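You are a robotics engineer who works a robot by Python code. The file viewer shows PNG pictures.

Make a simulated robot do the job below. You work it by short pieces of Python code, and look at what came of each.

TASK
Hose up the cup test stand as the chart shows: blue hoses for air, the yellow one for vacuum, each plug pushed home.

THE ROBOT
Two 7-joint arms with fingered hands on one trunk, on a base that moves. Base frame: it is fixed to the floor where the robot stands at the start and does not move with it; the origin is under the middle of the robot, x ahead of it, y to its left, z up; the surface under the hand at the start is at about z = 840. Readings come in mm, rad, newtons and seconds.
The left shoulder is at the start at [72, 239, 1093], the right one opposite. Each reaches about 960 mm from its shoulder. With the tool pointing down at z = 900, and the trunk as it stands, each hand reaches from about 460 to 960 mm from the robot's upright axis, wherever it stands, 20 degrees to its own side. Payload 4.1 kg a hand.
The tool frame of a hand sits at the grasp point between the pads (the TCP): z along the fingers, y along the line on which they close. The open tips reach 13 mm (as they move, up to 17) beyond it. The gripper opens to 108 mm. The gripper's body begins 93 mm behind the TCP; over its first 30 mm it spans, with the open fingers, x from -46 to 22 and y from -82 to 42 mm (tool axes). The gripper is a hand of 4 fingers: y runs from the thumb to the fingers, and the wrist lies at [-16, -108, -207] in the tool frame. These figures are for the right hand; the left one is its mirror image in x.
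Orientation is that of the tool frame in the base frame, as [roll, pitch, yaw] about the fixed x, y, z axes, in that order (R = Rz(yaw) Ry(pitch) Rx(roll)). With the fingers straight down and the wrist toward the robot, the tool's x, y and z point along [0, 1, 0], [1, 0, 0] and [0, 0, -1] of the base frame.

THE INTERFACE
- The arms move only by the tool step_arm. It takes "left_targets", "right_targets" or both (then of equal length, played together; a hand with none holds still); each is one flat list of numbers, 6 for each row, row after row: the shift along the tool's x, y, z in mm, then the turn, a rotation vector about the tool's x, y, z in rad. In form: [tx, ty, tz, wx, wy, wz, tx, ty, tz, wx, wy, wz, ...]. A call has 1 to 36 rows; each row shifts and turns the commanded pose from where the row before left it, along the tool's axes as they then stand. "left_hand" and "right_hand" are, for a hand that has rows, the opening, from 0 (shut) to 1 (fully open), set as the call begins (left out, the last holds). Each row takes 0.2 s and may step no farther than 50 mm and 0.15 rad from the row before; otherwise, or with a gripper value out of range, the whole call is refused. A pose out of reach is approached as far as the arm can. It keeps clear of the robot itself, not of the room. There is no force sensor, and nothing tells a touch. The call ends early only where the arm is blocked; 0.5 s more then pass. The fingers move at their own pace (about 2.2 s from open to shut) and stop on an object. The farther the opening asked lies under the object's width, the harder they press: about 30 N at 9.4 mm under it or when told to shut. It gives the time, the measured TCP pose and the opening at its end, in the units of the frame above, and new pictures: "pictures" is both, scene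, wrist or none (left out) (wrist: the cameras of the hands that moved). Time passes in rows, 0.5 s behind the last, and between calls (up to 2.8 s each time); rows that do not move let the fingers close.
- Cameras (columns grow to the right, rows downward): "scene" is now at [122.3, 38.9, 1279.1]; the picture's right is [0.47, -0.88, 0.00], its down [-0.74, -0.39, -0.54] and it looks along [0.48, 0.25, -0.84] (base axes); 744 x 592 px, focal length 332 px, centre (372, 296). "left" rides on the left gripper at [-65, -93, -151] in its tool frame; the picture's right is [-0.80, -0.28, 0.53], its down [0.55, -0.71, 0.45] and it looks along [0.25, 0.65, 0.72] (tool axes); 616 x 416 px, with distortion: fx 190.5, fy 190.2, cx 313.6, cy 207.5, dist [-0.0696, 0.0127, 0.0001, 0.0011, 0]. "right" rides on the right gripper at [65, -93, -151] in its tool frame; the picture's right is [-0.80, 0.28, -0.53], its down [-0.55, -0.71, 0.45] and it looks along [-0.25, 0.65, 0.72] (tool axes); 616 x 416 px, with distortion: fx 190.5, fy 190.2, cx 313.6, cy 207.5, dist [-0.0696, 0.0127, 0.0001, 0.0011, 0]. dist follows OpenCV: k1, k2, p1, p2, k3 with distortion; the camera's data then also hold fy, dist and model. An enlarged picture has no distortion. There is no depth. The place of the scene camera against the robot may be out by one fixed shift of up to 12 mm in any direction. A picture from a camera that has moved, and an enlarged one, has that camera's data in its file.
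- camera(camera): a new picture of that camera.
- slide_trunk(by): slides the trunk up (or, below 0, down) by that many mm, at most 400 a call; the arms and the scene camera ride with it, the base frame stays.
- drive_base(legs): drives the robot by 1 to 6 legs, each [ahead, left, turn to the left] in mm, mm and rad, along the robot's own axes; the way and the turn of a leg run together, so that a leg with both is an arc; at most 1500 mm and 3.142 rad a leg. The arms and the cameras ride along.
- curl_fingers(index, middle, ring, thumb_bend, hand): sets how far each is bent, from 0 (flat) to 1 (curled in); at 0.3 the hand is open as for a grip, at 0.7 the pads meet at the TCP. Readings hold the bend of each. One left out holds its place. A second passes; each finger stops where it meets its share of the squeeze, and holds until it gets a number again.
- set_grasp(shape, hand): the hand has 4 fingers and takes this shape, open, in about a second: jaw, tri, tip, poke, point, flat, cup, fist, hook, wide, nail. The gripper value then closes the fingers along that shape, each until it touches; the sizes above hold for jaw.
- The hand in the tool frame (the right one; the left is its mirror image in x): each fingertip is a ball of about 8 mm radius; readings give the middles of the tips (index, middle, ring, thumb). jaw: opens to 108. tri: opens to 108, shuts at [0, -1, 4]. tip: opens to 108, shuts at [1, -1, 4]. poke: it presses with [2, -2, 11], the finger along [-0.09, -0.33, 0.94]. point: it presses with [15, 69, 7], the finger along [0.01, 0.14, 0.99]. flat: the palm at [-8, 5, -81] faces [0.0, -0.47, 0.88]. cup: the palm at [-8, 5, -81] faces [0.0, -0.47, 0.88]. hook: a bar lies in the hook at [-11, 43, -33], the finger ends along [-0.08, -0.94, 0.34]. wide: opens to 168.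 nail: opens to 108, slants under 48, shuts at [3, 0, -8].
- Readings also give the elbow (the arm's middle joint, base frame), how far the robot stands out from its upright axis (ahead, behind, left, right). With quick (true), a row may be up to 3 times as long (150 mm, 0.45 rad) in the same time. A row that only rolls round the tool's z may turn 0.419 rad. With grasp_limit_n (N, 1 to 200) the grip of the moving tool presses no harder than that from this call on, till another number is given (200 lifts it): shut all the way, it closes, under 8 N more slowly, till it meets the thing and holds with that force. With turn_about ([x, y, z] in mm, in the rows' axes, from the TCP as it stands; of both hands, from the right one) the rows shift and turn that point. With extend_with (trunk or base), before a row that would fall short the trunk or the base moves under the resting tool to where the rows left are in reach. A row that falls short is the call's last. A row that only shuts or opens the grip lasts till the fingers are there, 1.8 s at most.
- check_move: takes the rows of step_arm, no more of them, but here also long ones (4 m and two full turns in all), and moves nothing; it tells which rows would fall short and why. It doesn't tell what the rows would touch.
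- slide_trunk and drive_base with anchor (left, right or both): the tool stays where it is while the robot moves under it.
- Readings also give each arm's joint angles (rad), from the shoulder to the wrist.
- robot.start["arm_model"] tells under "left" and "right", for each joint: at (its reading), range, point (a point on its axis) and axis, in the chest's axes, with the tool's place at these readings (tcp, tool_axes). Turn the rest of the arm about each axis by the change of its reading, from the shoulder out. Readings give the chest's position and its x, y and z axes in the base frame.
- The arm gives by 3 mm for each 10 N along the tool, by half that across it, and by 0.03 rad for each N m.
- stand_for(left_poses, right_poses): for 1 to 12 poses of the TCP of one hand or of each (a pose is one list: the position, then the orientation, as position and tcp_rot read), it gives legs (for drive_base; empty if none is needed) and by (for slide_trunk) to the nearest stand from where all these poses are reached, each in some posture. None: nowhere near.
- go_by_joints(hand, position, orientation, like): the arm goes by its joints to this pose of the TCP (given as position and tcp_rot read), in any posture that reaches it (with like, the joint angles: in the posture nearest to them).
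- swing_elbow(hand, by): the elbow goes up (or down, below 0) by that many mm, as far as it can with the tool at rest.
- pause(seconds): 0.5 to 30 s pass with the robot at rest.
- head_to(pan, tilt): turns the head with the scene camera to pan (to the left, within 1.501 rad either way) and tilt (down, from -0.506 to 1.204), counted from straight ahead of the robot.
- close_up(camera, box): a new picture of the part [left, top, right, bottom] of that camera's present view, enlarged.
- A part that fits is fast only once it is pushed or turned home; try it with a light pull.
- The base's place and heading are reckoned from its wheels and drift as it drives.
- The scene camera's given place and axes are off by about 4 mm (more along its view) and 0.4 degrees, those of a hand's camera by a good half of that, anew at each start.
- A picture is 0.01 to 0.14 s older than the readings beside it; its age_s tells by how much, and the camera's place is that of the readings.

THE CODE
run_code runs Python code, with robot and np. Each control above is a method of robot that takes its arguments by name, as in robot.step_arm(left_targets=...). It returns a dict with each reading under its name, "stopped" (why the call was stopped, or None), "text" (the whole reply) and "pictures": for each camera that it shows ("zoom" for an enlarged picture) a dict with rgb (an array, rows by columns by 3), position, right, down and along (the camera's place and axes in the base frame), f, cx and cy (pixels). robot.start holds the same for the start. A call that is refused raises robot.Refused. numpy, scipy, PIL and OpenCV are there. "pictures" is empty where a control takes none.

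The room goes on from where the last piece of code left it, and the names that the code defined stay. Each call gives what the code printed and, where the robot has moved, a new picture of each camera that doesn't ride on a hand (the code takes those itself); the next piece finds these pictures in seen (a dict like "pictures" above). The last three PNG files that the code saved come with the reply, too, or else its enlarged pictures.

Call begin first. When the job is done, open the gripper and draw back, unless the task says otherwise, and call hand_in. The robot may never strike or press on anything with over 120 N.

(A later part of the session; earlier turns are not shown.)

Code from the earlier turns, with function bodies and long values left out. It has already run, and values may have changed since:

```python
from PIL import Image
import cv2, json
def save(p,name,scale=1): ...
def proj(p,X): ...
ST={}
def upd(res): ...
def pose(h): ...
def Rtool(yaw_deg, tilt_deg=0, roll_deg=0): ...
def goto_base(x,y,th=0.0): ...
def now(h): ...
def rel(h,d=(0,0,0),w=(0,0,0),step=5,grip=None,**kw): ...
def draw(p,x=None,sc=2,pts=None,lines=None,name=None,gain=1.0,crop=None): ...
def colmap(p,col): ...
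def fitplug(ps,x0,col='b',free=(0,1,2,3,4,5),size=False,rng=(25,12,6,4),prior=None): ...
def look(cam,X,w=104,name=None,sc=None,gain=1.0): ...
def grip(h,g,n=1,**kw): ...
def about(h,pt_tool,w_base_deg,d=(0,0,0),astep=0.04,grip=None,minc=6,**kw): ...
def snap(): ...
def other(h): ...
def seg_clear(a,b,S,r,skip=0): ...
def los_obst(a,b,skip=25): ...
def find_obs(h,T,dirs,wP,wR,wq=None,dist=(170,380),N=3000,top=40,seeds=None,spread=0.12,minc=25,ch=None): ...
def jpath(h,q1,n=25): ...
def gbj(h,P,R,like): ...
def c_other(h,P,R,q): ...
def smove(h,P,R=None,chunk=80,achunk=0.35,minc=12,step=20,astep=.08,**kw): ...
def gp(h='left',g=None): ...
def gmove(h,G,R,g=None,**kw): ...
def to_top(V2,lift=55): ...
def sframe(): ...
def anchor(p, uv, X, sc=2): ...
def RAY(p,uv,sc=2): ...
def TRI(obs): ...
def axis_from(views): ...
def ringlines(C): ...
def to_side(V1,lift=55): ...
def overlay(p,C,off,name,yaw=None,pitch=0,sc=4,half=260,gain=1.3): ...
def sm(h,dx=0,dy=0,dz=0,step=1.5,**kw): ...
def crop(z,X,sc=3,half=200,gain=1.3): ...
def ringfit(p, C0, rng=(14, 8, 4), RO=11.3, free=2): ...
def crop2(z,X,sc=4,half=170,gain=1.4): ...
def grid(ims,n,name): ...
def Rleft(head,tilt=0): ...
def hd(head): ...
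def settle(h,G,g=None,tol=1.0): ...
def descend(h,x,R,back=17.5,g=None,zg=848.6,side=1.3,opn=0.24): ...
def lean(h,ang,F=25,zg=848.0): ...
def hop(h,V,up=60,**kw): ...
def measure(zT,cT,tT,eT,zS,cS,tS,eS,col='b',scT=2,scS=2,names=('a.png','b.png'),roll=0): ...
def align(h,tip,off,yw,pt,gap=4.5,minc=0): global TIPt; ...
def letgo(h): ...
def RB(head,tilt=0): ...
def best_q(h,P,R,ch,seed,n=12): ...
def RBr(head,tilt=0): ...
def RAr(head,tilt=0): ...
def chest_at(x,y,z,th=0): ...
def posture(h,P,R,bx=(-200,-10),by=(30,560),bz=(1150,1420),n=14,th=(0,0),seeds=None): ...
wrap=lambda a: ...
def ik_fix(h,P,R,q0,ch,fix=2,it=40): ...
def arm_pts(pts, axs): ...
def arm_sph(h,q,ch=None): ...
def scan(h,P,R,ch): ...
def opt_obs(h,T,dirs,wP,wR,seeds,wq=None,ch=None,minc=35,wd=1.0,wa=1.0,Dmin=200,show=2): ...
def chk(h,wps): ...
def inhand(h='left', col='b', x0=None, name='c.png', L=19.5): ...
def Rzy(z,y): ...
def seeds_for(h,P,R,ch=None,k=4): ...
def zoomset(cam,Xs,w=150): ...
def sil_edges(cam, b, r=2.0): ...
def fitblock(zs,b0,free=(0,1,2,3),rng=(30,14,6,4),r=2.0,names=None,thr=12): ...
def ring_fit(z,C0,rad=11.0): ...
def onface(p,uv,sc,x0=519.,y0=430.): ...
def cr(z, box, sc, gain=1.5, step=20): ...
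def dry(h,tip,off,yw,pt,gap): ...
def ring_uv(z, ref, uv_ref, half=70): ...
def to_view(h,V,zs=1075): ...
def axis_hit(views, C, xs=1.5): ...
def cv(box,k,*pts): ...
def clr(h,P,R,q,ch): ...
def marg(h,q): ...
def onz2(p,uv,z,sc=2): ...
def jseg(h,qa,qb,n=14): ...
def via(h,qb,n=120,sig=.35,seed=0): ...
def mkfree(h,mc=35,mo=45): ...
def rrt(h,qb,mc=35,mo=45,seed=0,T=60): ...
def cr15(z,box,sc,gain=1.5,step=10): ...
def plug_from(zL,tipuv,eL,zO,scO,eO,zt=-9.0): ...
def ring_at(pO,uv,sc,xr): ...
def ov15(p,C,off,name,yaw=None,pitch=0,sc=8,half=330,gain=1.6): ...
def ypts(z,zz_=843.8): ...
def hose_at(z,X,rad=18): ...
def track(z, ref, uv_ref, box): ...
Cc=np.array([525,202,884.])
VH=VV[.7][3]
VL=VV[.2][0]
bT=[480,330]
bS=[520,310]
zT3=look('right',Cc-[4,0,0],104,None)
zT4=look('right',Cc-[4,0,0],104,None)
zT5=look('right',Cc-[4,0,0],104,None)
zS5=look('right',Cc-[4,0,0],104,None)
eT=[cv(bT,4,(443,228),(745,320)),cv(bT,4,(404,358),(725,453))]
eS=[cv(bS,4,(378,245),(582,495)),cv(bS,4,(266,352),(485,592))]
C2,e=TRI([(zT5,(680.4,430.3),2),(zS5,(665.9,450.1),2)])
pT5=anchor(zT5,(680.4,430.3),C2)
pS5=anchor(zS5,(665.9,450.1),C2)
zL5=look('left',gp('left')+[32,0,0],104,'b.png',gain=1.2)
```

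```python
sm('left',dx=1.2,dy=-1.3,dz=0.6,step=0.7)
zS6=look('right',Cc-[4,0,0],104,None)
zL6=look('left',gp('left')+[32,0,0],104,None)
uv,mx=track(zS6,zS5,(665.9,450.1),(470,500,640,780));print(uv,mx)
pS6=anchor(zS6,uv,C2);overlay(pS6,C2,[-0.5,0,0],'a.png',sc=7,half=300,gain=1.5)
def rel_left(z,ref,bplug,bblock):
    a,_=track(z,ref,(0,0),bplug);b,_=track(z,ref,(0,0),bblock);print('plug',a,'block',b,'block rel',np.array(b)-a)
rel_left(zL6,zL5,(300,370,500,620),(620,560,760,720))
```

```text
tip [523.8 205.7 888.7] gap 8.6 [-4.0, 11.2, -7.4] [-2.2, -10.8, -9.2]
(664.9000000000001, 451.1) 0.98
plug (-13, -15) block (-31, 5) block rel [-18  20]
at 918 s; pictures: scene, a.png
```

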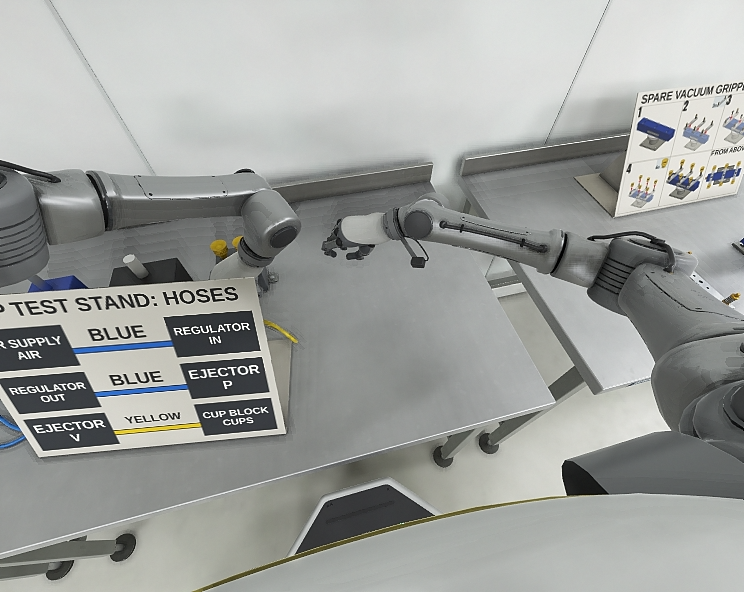

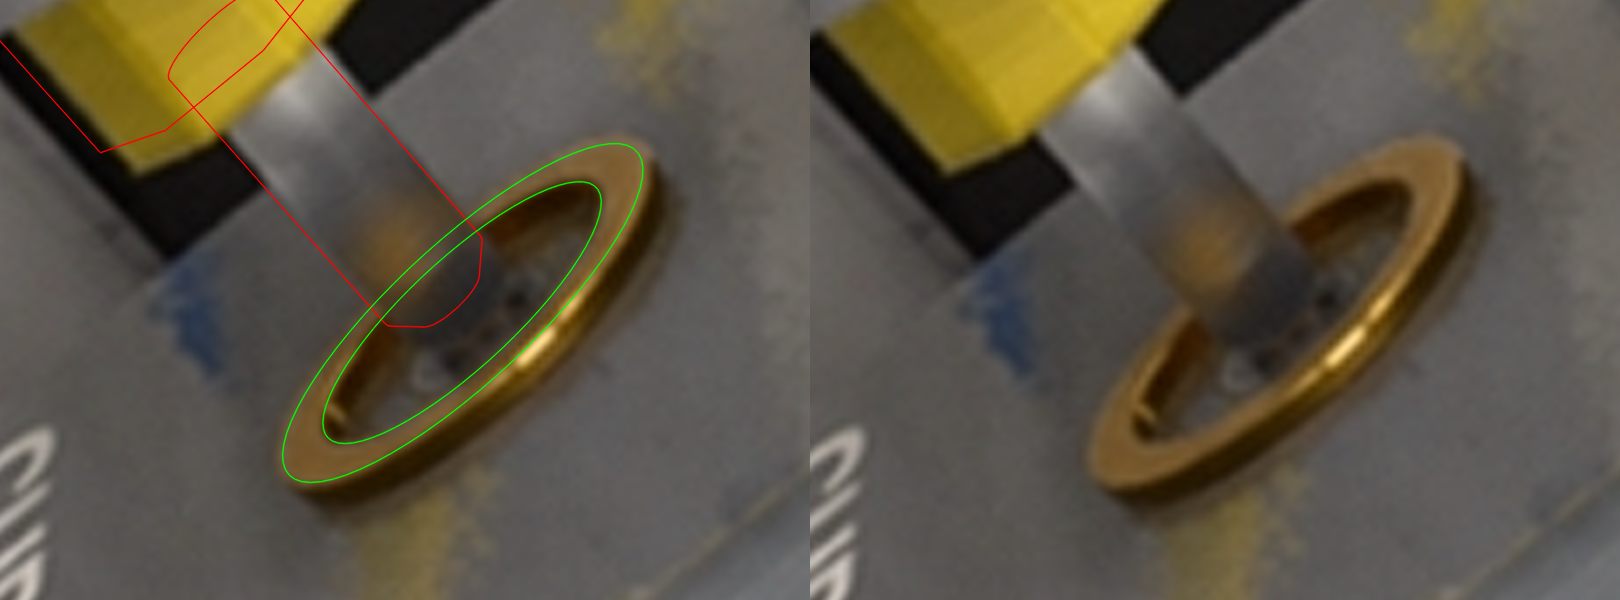

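```python
sm('left',dx=0,dy=-1.0,dz=0.15,step=0.5)
zS7=look('right',Cc-[4,0,0],104,None)
zL7=look('left',gp('left')+[32,0,0],104,None)
uv,mx=track(zS7,zS5,(665.9,450.1),(470,500,640,780));print(uv,mx)
pS7=anchor(zS7,uv,C2);overlay(pS7,C2,[0.5,0,0],'a.png',sc=7,half=300,gain=1.5)
rel_left(zL7,zL5,(300,370,500,620),(620,560,760,720))
```

```text
tip [523.3 204.3 887.9] gap 8.8 [-4.0, 11.2, -7.4] [-2.2, -10.8, -9.2]
(664.9000000000001, 451.1) 0.99
plug (-13, -10) block (-53, -22) block rel [-40 -12]
at 919 s; pictures: scene, a.png
```

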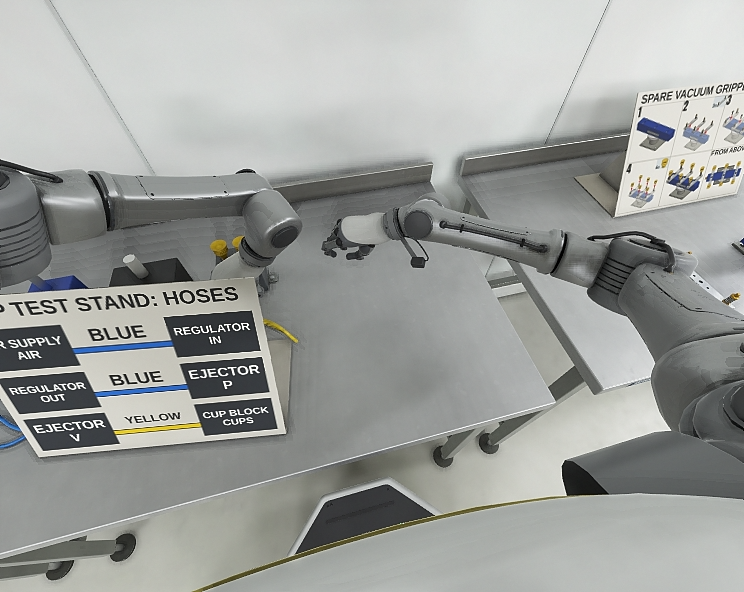

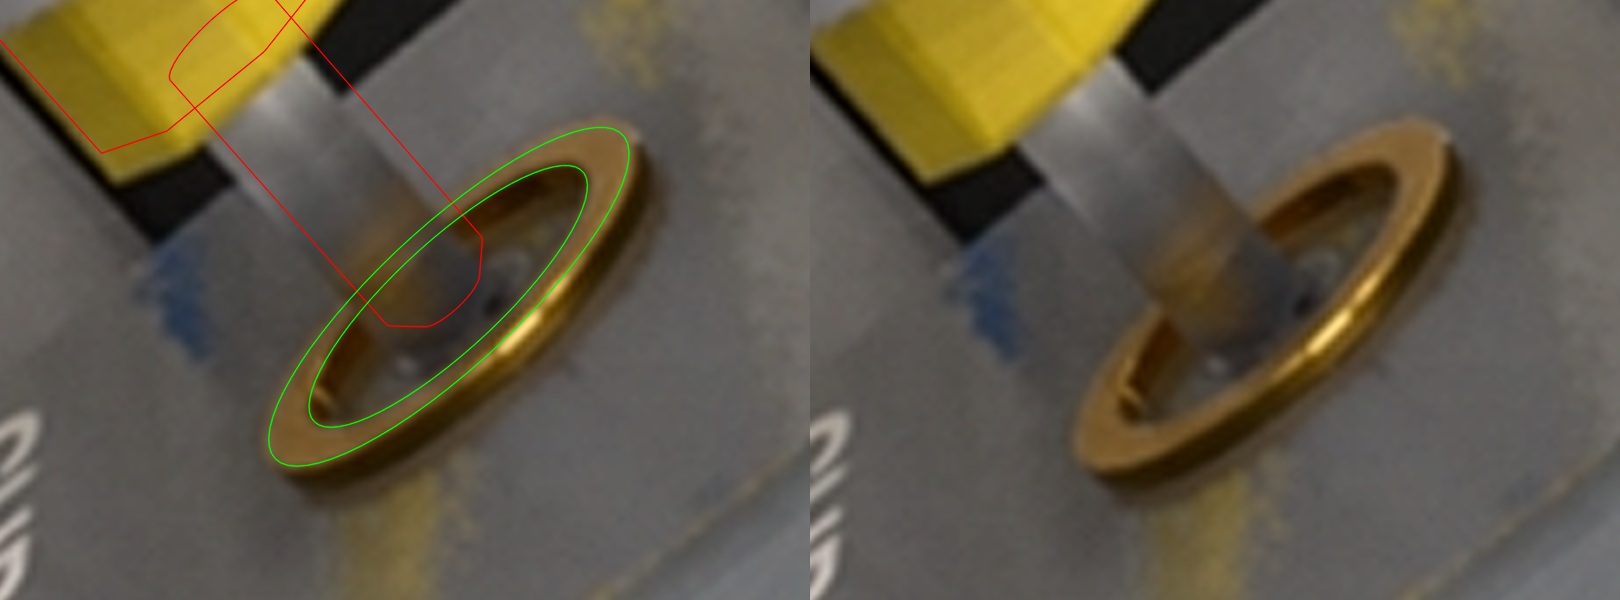

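```python
sm('left',dx=2.0,dy=0.6,dz=0.4,step=0.7)
sm('left',dx=2.5,step=1)
zS8=look('right',Cc-[4,0,0],104,None)
zL8=look('left',gp('left')+[32,0,0],104,None)
uv,mx=track(zS8,zS5,(665.9,450.1),(470,500,640,780));print(uv,mx)
pS8=anchor(zS8,uv,C2);overlay(pS8,C2,[1.5,0,0],'a.png',sc=7,half=300,gain=1.5)
rel_left(zL8,zL5,(300,370,500,620),(620,560,760,720))
```

```text
tip [524.7 204.4 890.3] gap 8.6 [-4.0, 11.2, -7.4] [-2.2, -10.8, -9.2]
tip [526.5 204.2 888.2] gap 8.5 [-3.1, 12.5, -7.5] [-2.2, -10.8, -9.2]
(665.9000000000001, 451.1) 0.99
plug (-21, -20) block (-105, 17) block rel [-84  37]
at 922 s; pictures: scene, a.png
```

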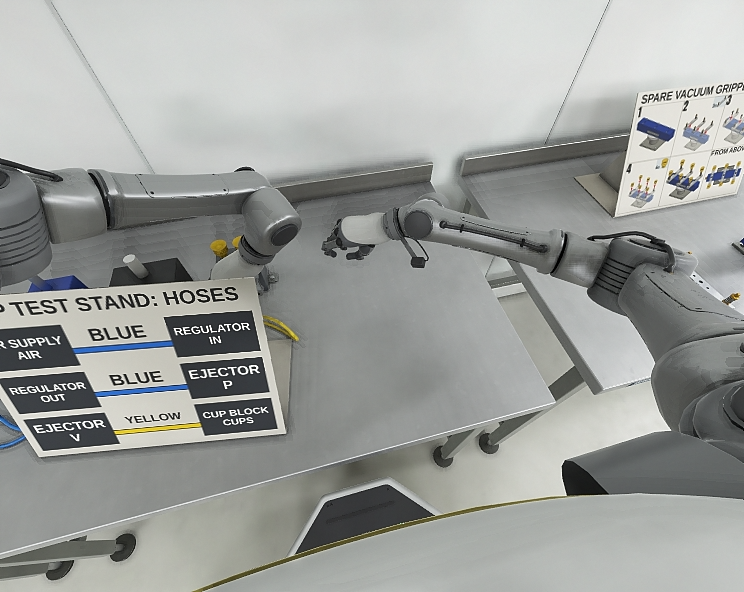

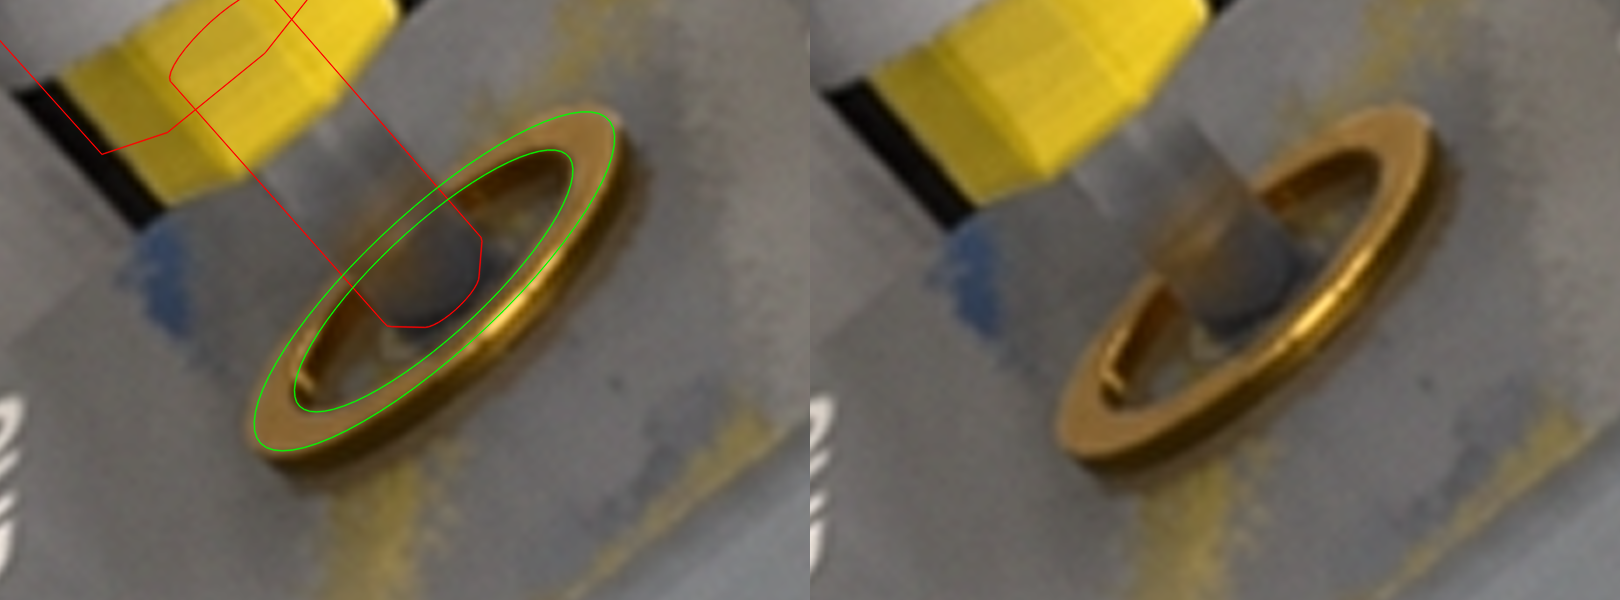

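```python
ims=[]
for dx in (6,7,2,2,2):
    sm('left',dx=dx,dz=0.2 if dx==2 else 0,step=1.5 if dx>2 else 1)
    z=look('right',Cc-[4,0,0],104,None);ims.append(cr(z,[450,200,750,540],3,1.5))
grid(ims,3,'a.png')
```

```text
tip [533.2 204.6 889.5] gap 8.7 [-3.1, 12.5, -7.5] [-2.2, -10.8, -9.2]
tip [537.9 204.1 888.2] gap 8.7 [-3.1, 12.5, -7.5] [-2.2, -10.8, -9.2]
tip [539.8 203.2 889.7] gap 8.1 [-3.1, 12.5, -7.5] [-2.2, -10.8, -9.2]
tip [541.1 205.6 889.3] gap 8.2 [-3.1, 12.5, -7.5] [-2.2, -10.8, -9.2]
tip [541.2 205.6 889. ] gap 8.6 [-3.1, 12.5, -7.5] [-2.2, -10.8, -9.2]
at 928 s; pictures: scene, a.png
```

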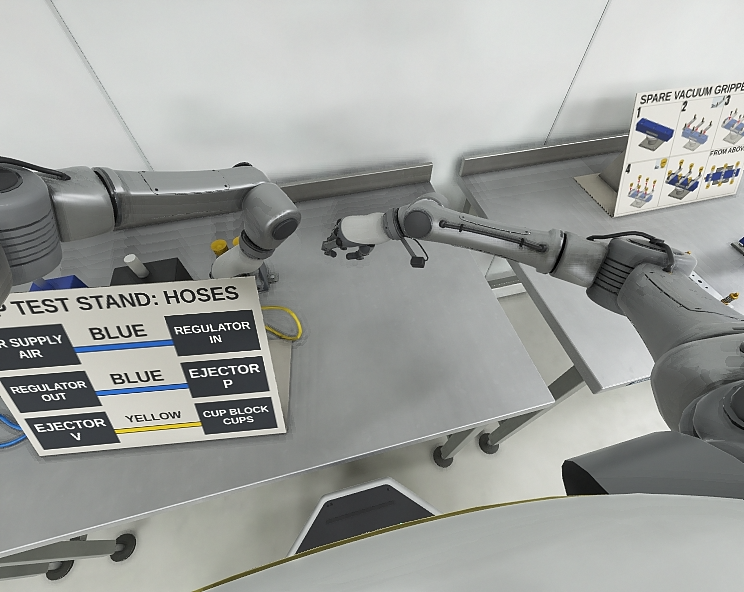

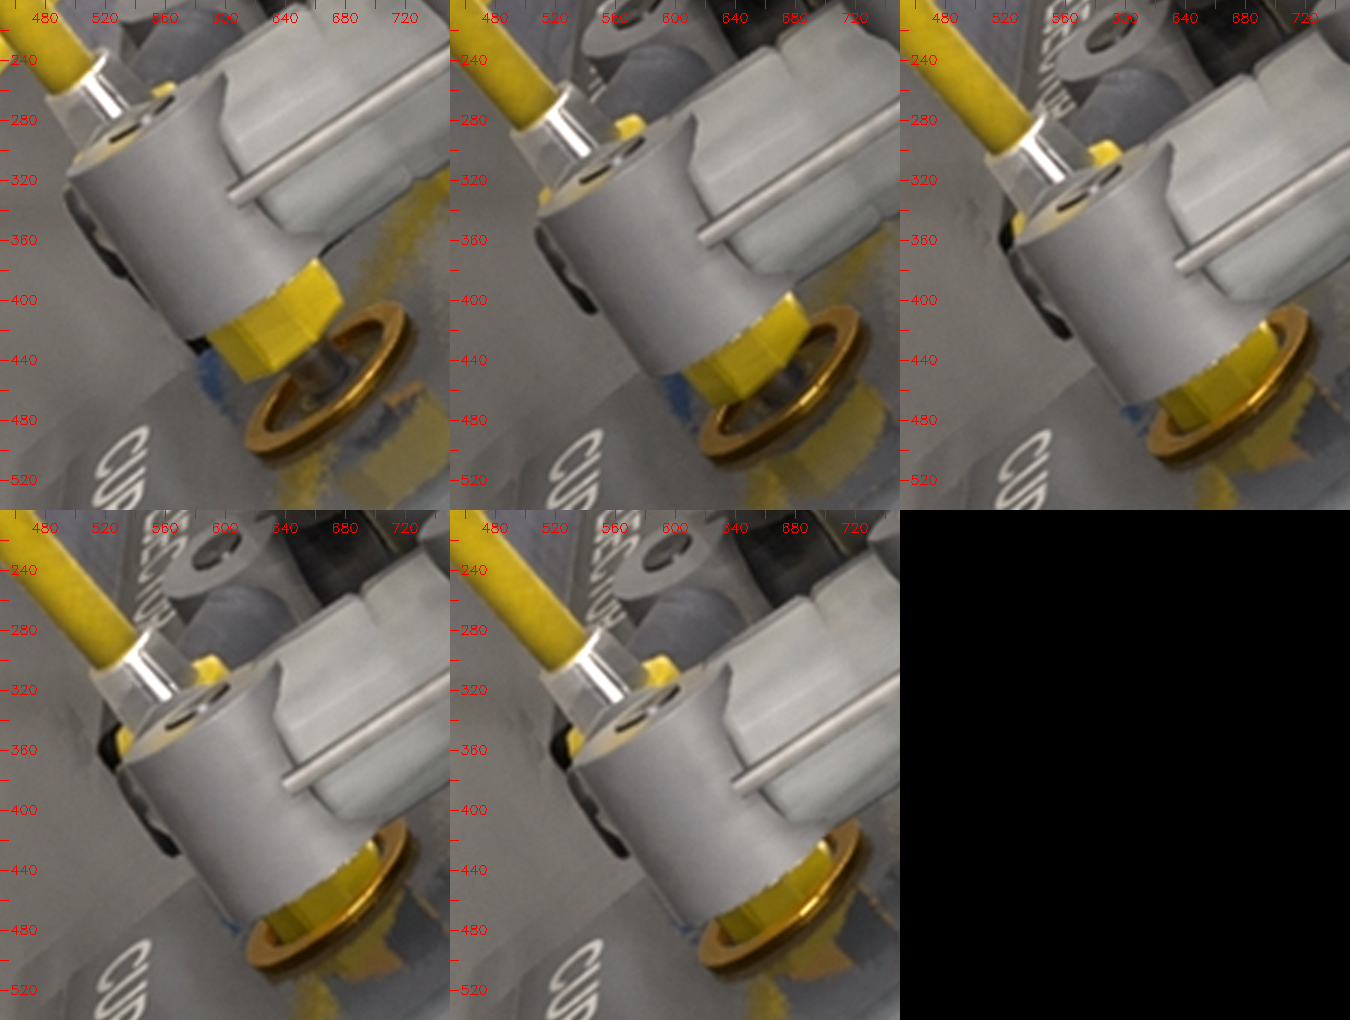

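```python
sm('left',dx=1.0,step=1)
sm('left',dx=-7,dz=-0.5)
rel('left',[-0.5,0,0],grip=0.2);grip('left',0.24,2)
rel('left',[-4,0,6],step=3);rel('left',[-8,0,40],step=8);print(now('left'))
P,R=pose('left');smove('left',[P[0],P[1],1010],R,minc=12)
zb=look('right',Cc-[15,-40,0],104,'b.png',gain=1.4)
pr=robot.camera(camera='right')['pictures']['right'];draw(pr,name='a.png',gain=1.2)
```

```text
tip [542.7 204.6 888.7] gap 9.0 [-3.1, 12.5, -7.5] [-2.2, -10.8, -9.2]
tip [541.6 204.6 888.9] gap 9.3 [-3.1, 12.5, -7.5] [-2.1, -11.0, -10.6]
left gap 24.7 [-1.9, 20.6, -6.5] [0.2, -21.2, -9.1] [500.1 202.  879.6]
[('hand-cup', 21), ('arm-chart', 77), ('hand-ej', 78)]
left at [ 489.7  199.3 1010.9] err [ 1.  -2.4  0.9] [ 0.2 -0.1  0.1] q [ 1.66  0.62 -1.74  1.4  -1.61  1.76 -0.48] [('hand-cup', 60), ('hand-chart', 81), ('arm-chart', 122)]
at 937 s; pictures: scene, b.png, a.png
```

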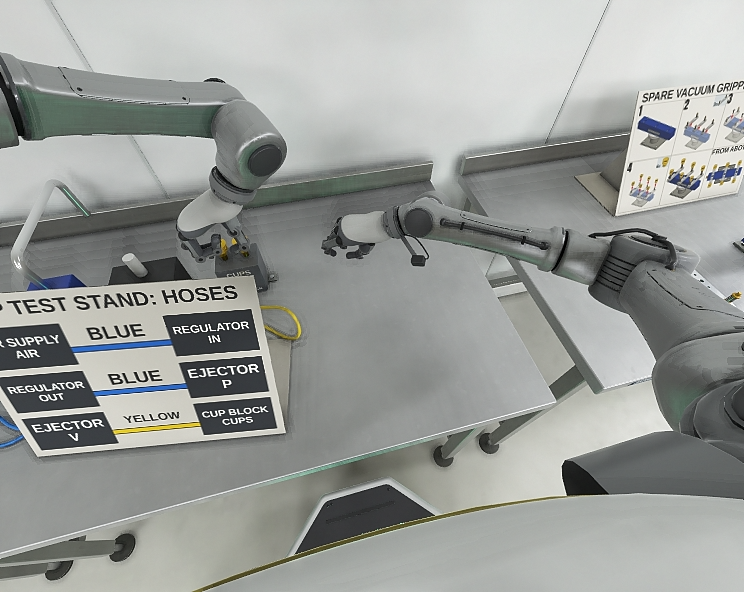

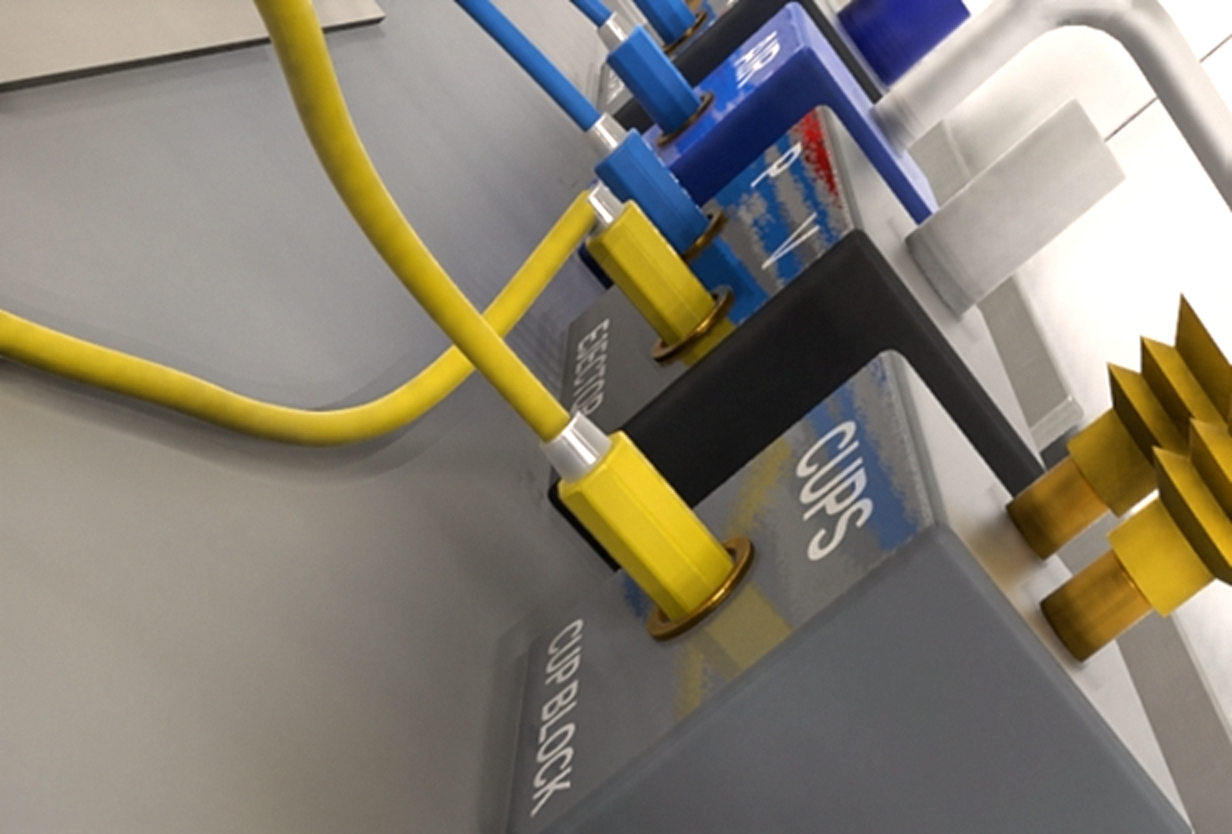

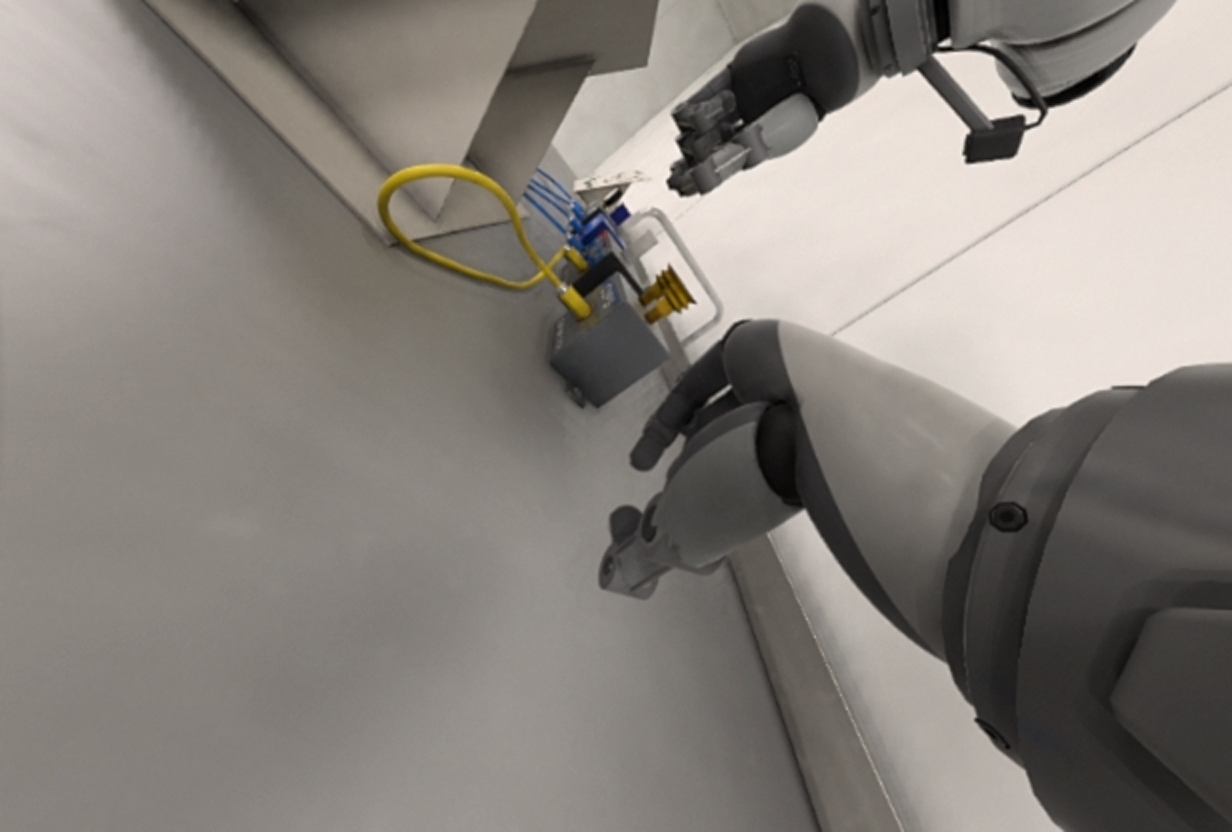

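```python
smove('left',[470,260,1200],RB(1,0),minc=25)
smove('right',[550,-40,960],VL['R'],minc=22);smove('right',VH['P']+[15,20,0],VH['R'],minc=25)
upd(robot.pause(seconds=10))
SOCK={'CUPS':[527,201,885],'V':[524,358,885],'P':[523,429,885],'AIR':[521,576,885],'OUT':[517,721,885],'IN':[516,792,885]}
ims=[]
for k in ('CUPS','V','P','AIR'):
    X=np.array(SOCK[k])-[12,0,0];z=look('right',X,104,None);im=np.ascontiguousarray(crop2(z,X,sc=4,half=230,gain=1.5));cv2.putText(im,k,(8,28),0,1,(255,0,0),2);ims.append(im)
grid(ims,2,'a.png')
```

```text
left at [ 472.   260.5 1201.3] err [2.  0.5 1.3] [-0.2  0.1  0.5] q [ 2.09  0.87 -1.95  1.55 -1.36  1.77 -0.69] [('hand-chart', 137), ('hand-gus', 225), ('hand-cup', 238)]
right at [548.7 -39.8 961.3] err [-1.3  0.2  1.3] [-0.  -0.1  0. ] q [ 0.78  0.9  -0.89  1.83  1.58 -0.56 -0.79] [('hand-cup', 159), ('arm-table', 212), ('hand-chart', 223)]
right at [ 583.8   25.7 1022.1] err [-2.78   1.416  0.262] [0.2 0.  0.1] q [ 1.09  0.74 -0.97  1.63  1.56 -0.85 -0.22] [('hand-cup', 121), ('hand-wall', 213), ('hand-chart', 219)]
at 955 s; pictures: scene, a.png
```

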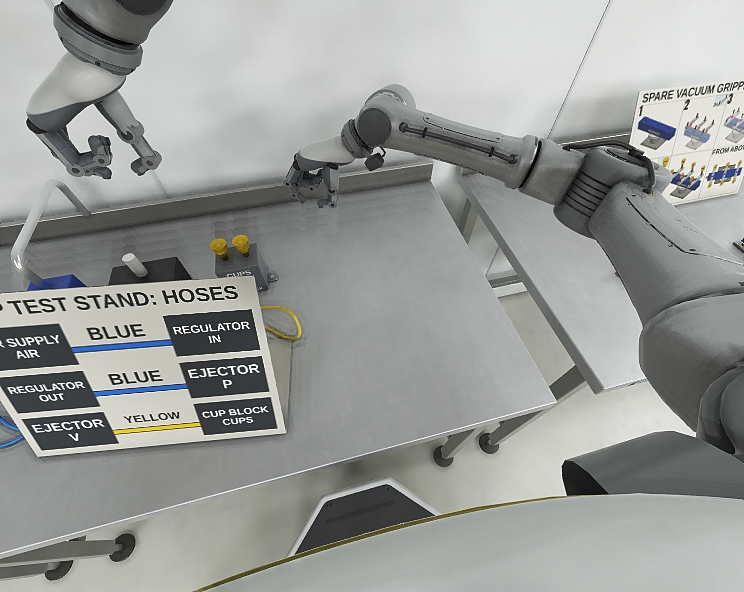

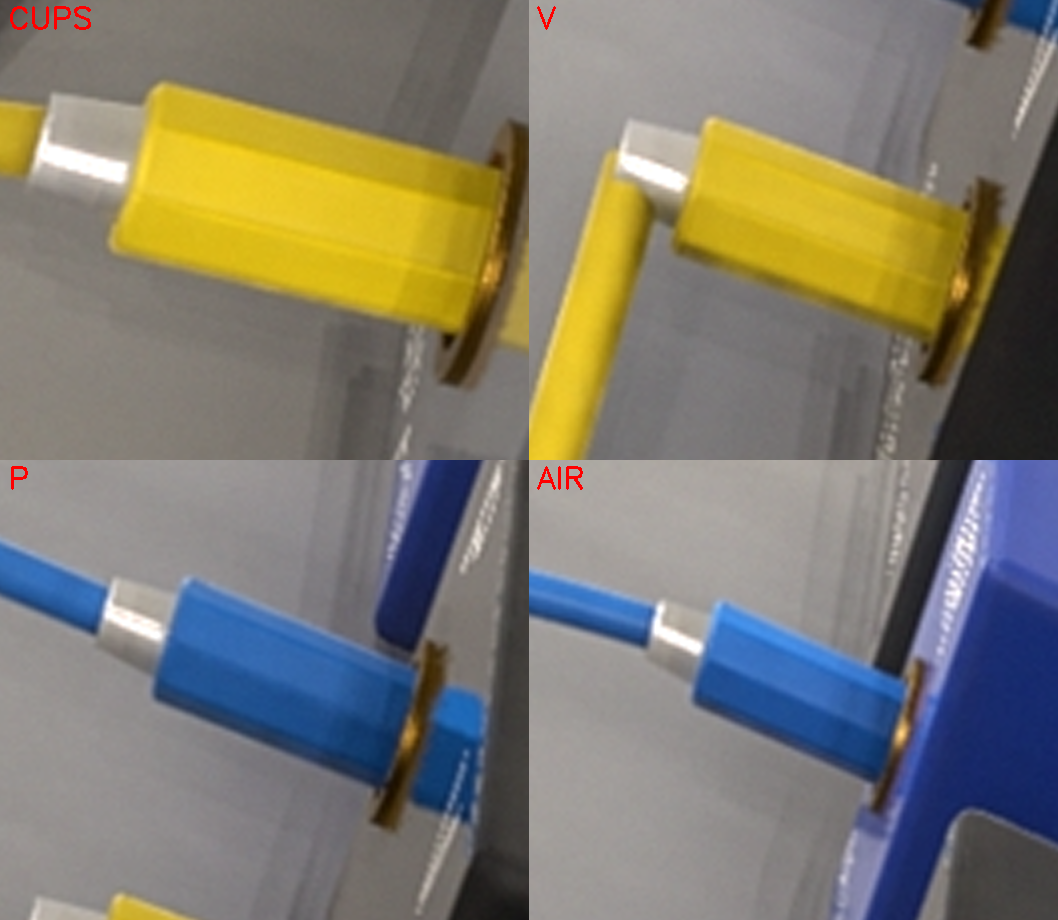

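```python
def standout(z,X,rear,ring,sc=4,half=230):
    u=(proj(z,X)[0]*sc).astype(int);o=np.array([u[0]-int(half*1.3),u[1]-half])
    O,r=RAY(z,o+np.array(ring),sc);Cw=O+r*((X+[12,0,0]-O)@r)
    O,r2=RAY(z,o+np.array(rear),sc);s=np.linalg.lstsq(np.stack([r2,sframe()[:,0]],1),Cw-O,rcond=None)[0];return round(float(s[1]),1)
for k,rear,ring in (('CUPS',(137,167),(477,250)),('V',(165,184),(421,280)),('P',(171,177),(400,273)),('AIR',(178,190),(364,274))):
    X=np.array(SOCK[k])-[12,0,0];z=look('right',X,104,None);print(k,standout(z,X,rear,ring))
ims=[];ZZ={}
for k in ('OUT','IN'):
    X=np.array(SOCK[k])-[12,0,0];z=look('right',X,104,None);ZZ[k]=z;im=np.ascontiguousarray(crop2(z,X,sc=4,half=230,gain=1.5));cv2.putText(im,k,(8,28),0,1,(255,0,0),2);ims.append(im)
grid(ims,2,'a.png')
zl=look('left',[500,600,884],200,'b.png',gain=1.3)
```

```text
CUPS 26.3
V 26.5
P 26.6
AIR 26.5
at 955 s; pictures: a.png, b.png
```

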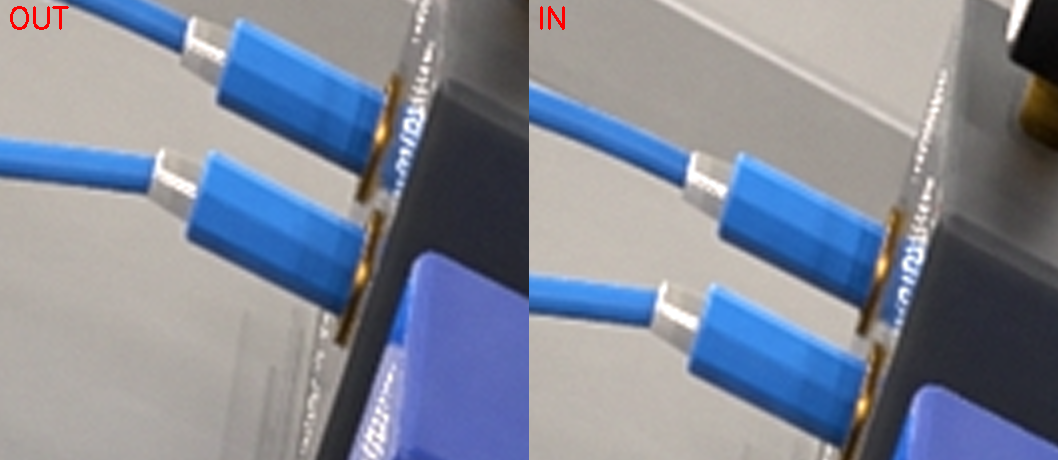

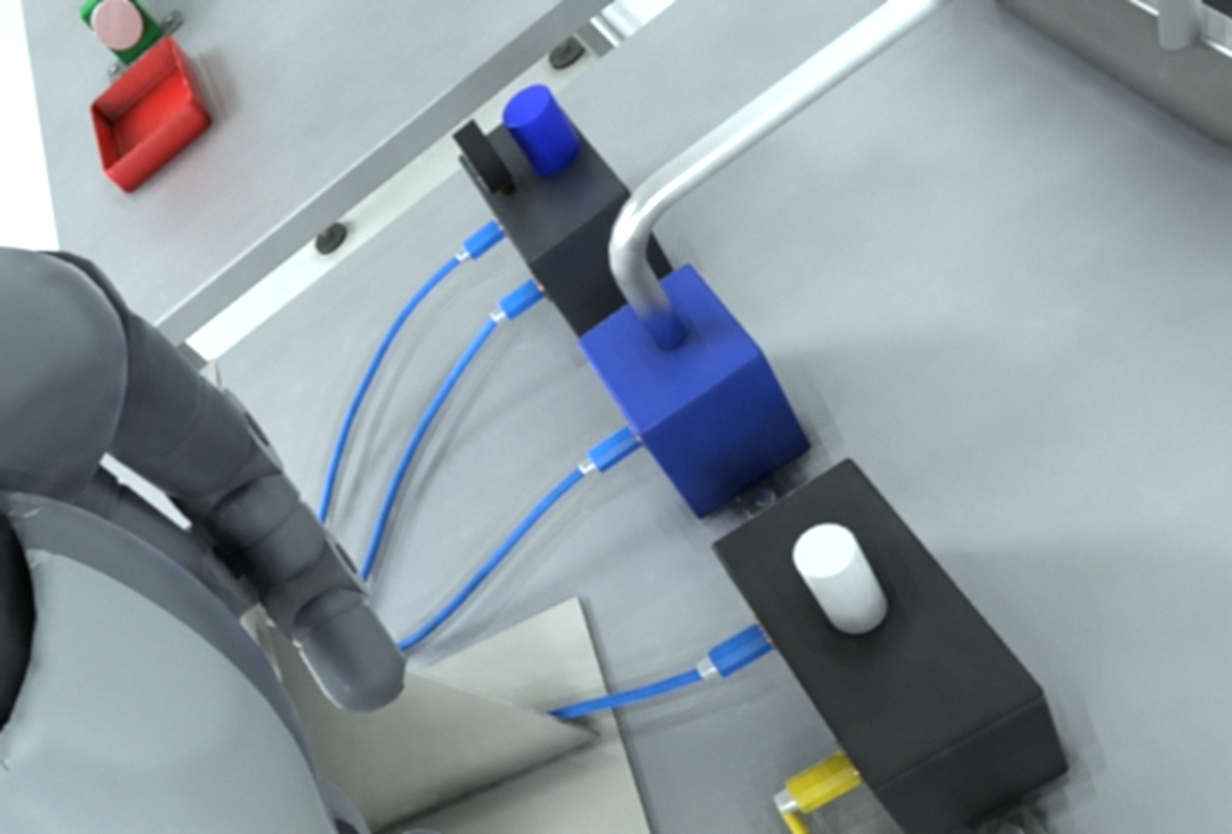

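```python
for k,rear,ring in (('OUT',(201,194),(353,275)),('IN',(202,195),(345,271))):
    print(k,standout(ZZ[k],np.array(SOCK[k])-[12,0,0],rear,ring))
smove('right',[520,-170,1180],Rtool(55,0),minc=40)
smove('left',[470,330,1260],RB(1,0),minc=40)
upd(robot.step_arm(left_targets=[0.0]*24,right_targets=[0.0]*24,left_hand=1.0,right_hand=1.0,grasp_limit_n=200))
r=upd(robot.slide_trunk(by=115));print(r['stopped'])
goto_base(-115,330,0.019)
r=upd(robot.head_to(pan=0.1,tilt=0.9))
sc_=r['pictures']['scene'];save(sc_,'a.png',1.5)
print(ST['left_finger_gap'],ST['right_finger_gap'],pose('left')[0],pose('right')[0],now('left'),now('right'))
```

```text
OUT 26.0
IN 26.2
right at [ 520.  -169.5 1180.4] err [0.  0.5 0.4] [-0.   0.1  0.2] q [ 1.2   1.26 -0.86  1.99  1.66 -1.12  0.07] [('hand-wall', 273), ('arm-wall', 322), ('hand-chart', 323)]
left at [ 469.5  328.  1263.1] err [-0.5 -2.   3.1] [ 0.1 -0.3  0.1] q [ 2.16  1.03 -1.96  1.55 -1.41  1.83 -0.87] [('hand-chart', 182), ('hand-gus', 275), ('hand-wall', 290)]
None
base [-112.7, 347.4, 0.025]
102.5 103.5 [ 470.6  631.2 1376.9] [ 522.3  132.4 1295. ] [('hand-chart', 285), ('hand-wall', 289), ('arm-wall', 319)] [('hand-chart', 240), ('hand-wall', 270), ('arm-wall', 318)]
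at 975 s; pictures: scene, a.png
```

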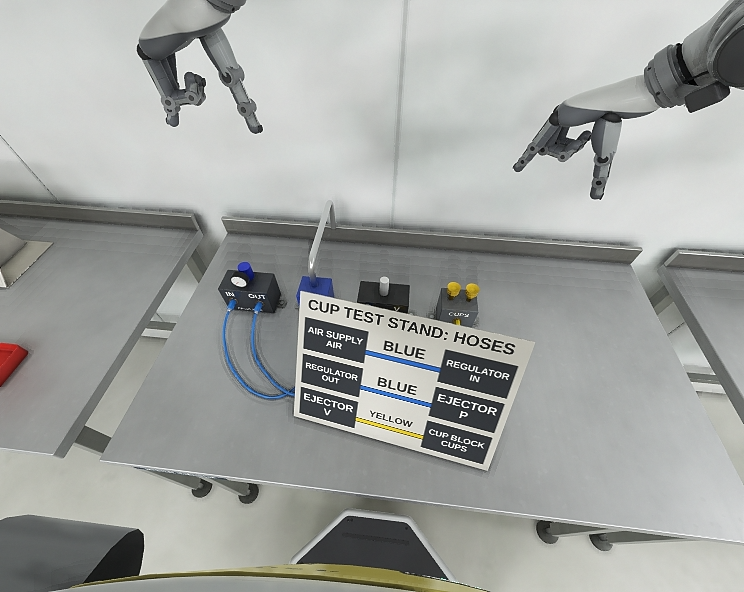

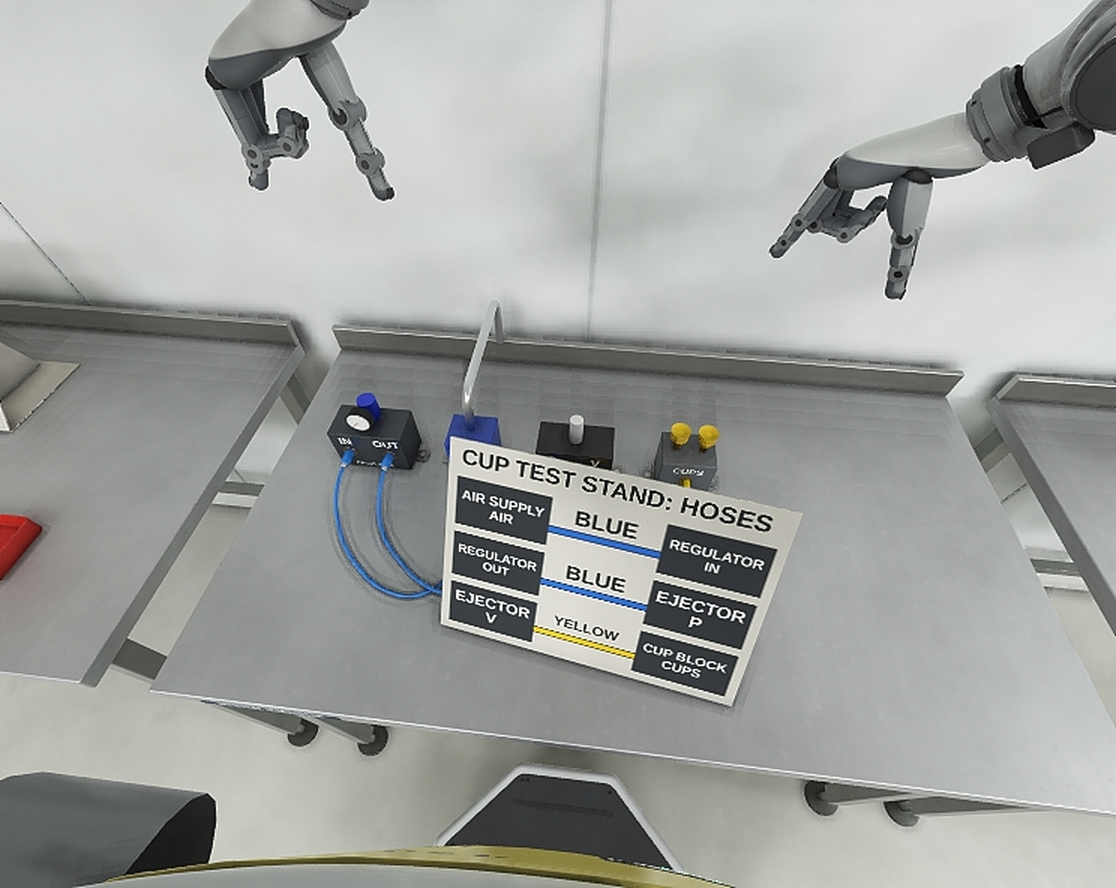

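```python
r = robot.camera(camera="scene")
from PIL import Image
Image.fromarray(r["pictures"]["scene"]["rgb"]).resize((1488,1184)).save("final_scene.png")
print(r["text"][:1500])
```

```text
taken
at 975 s; pictures: final_scene.png
```

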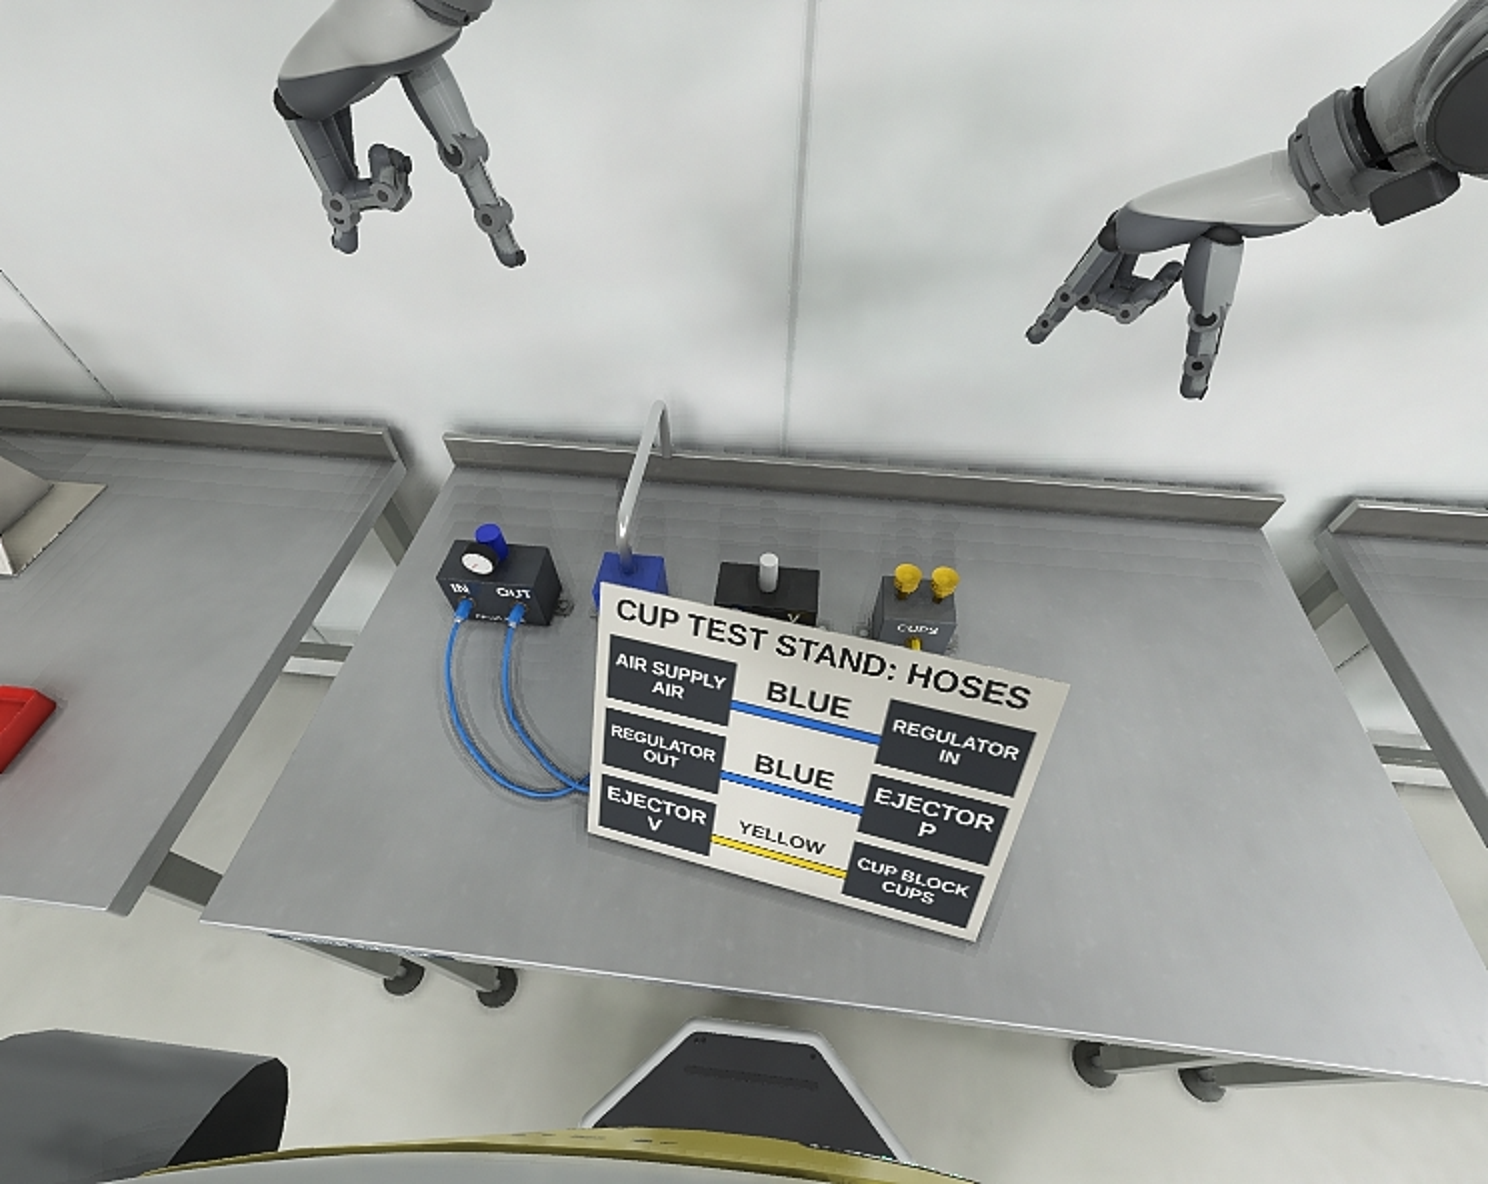

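Request:
hand_in()

```text
Handed in.
```

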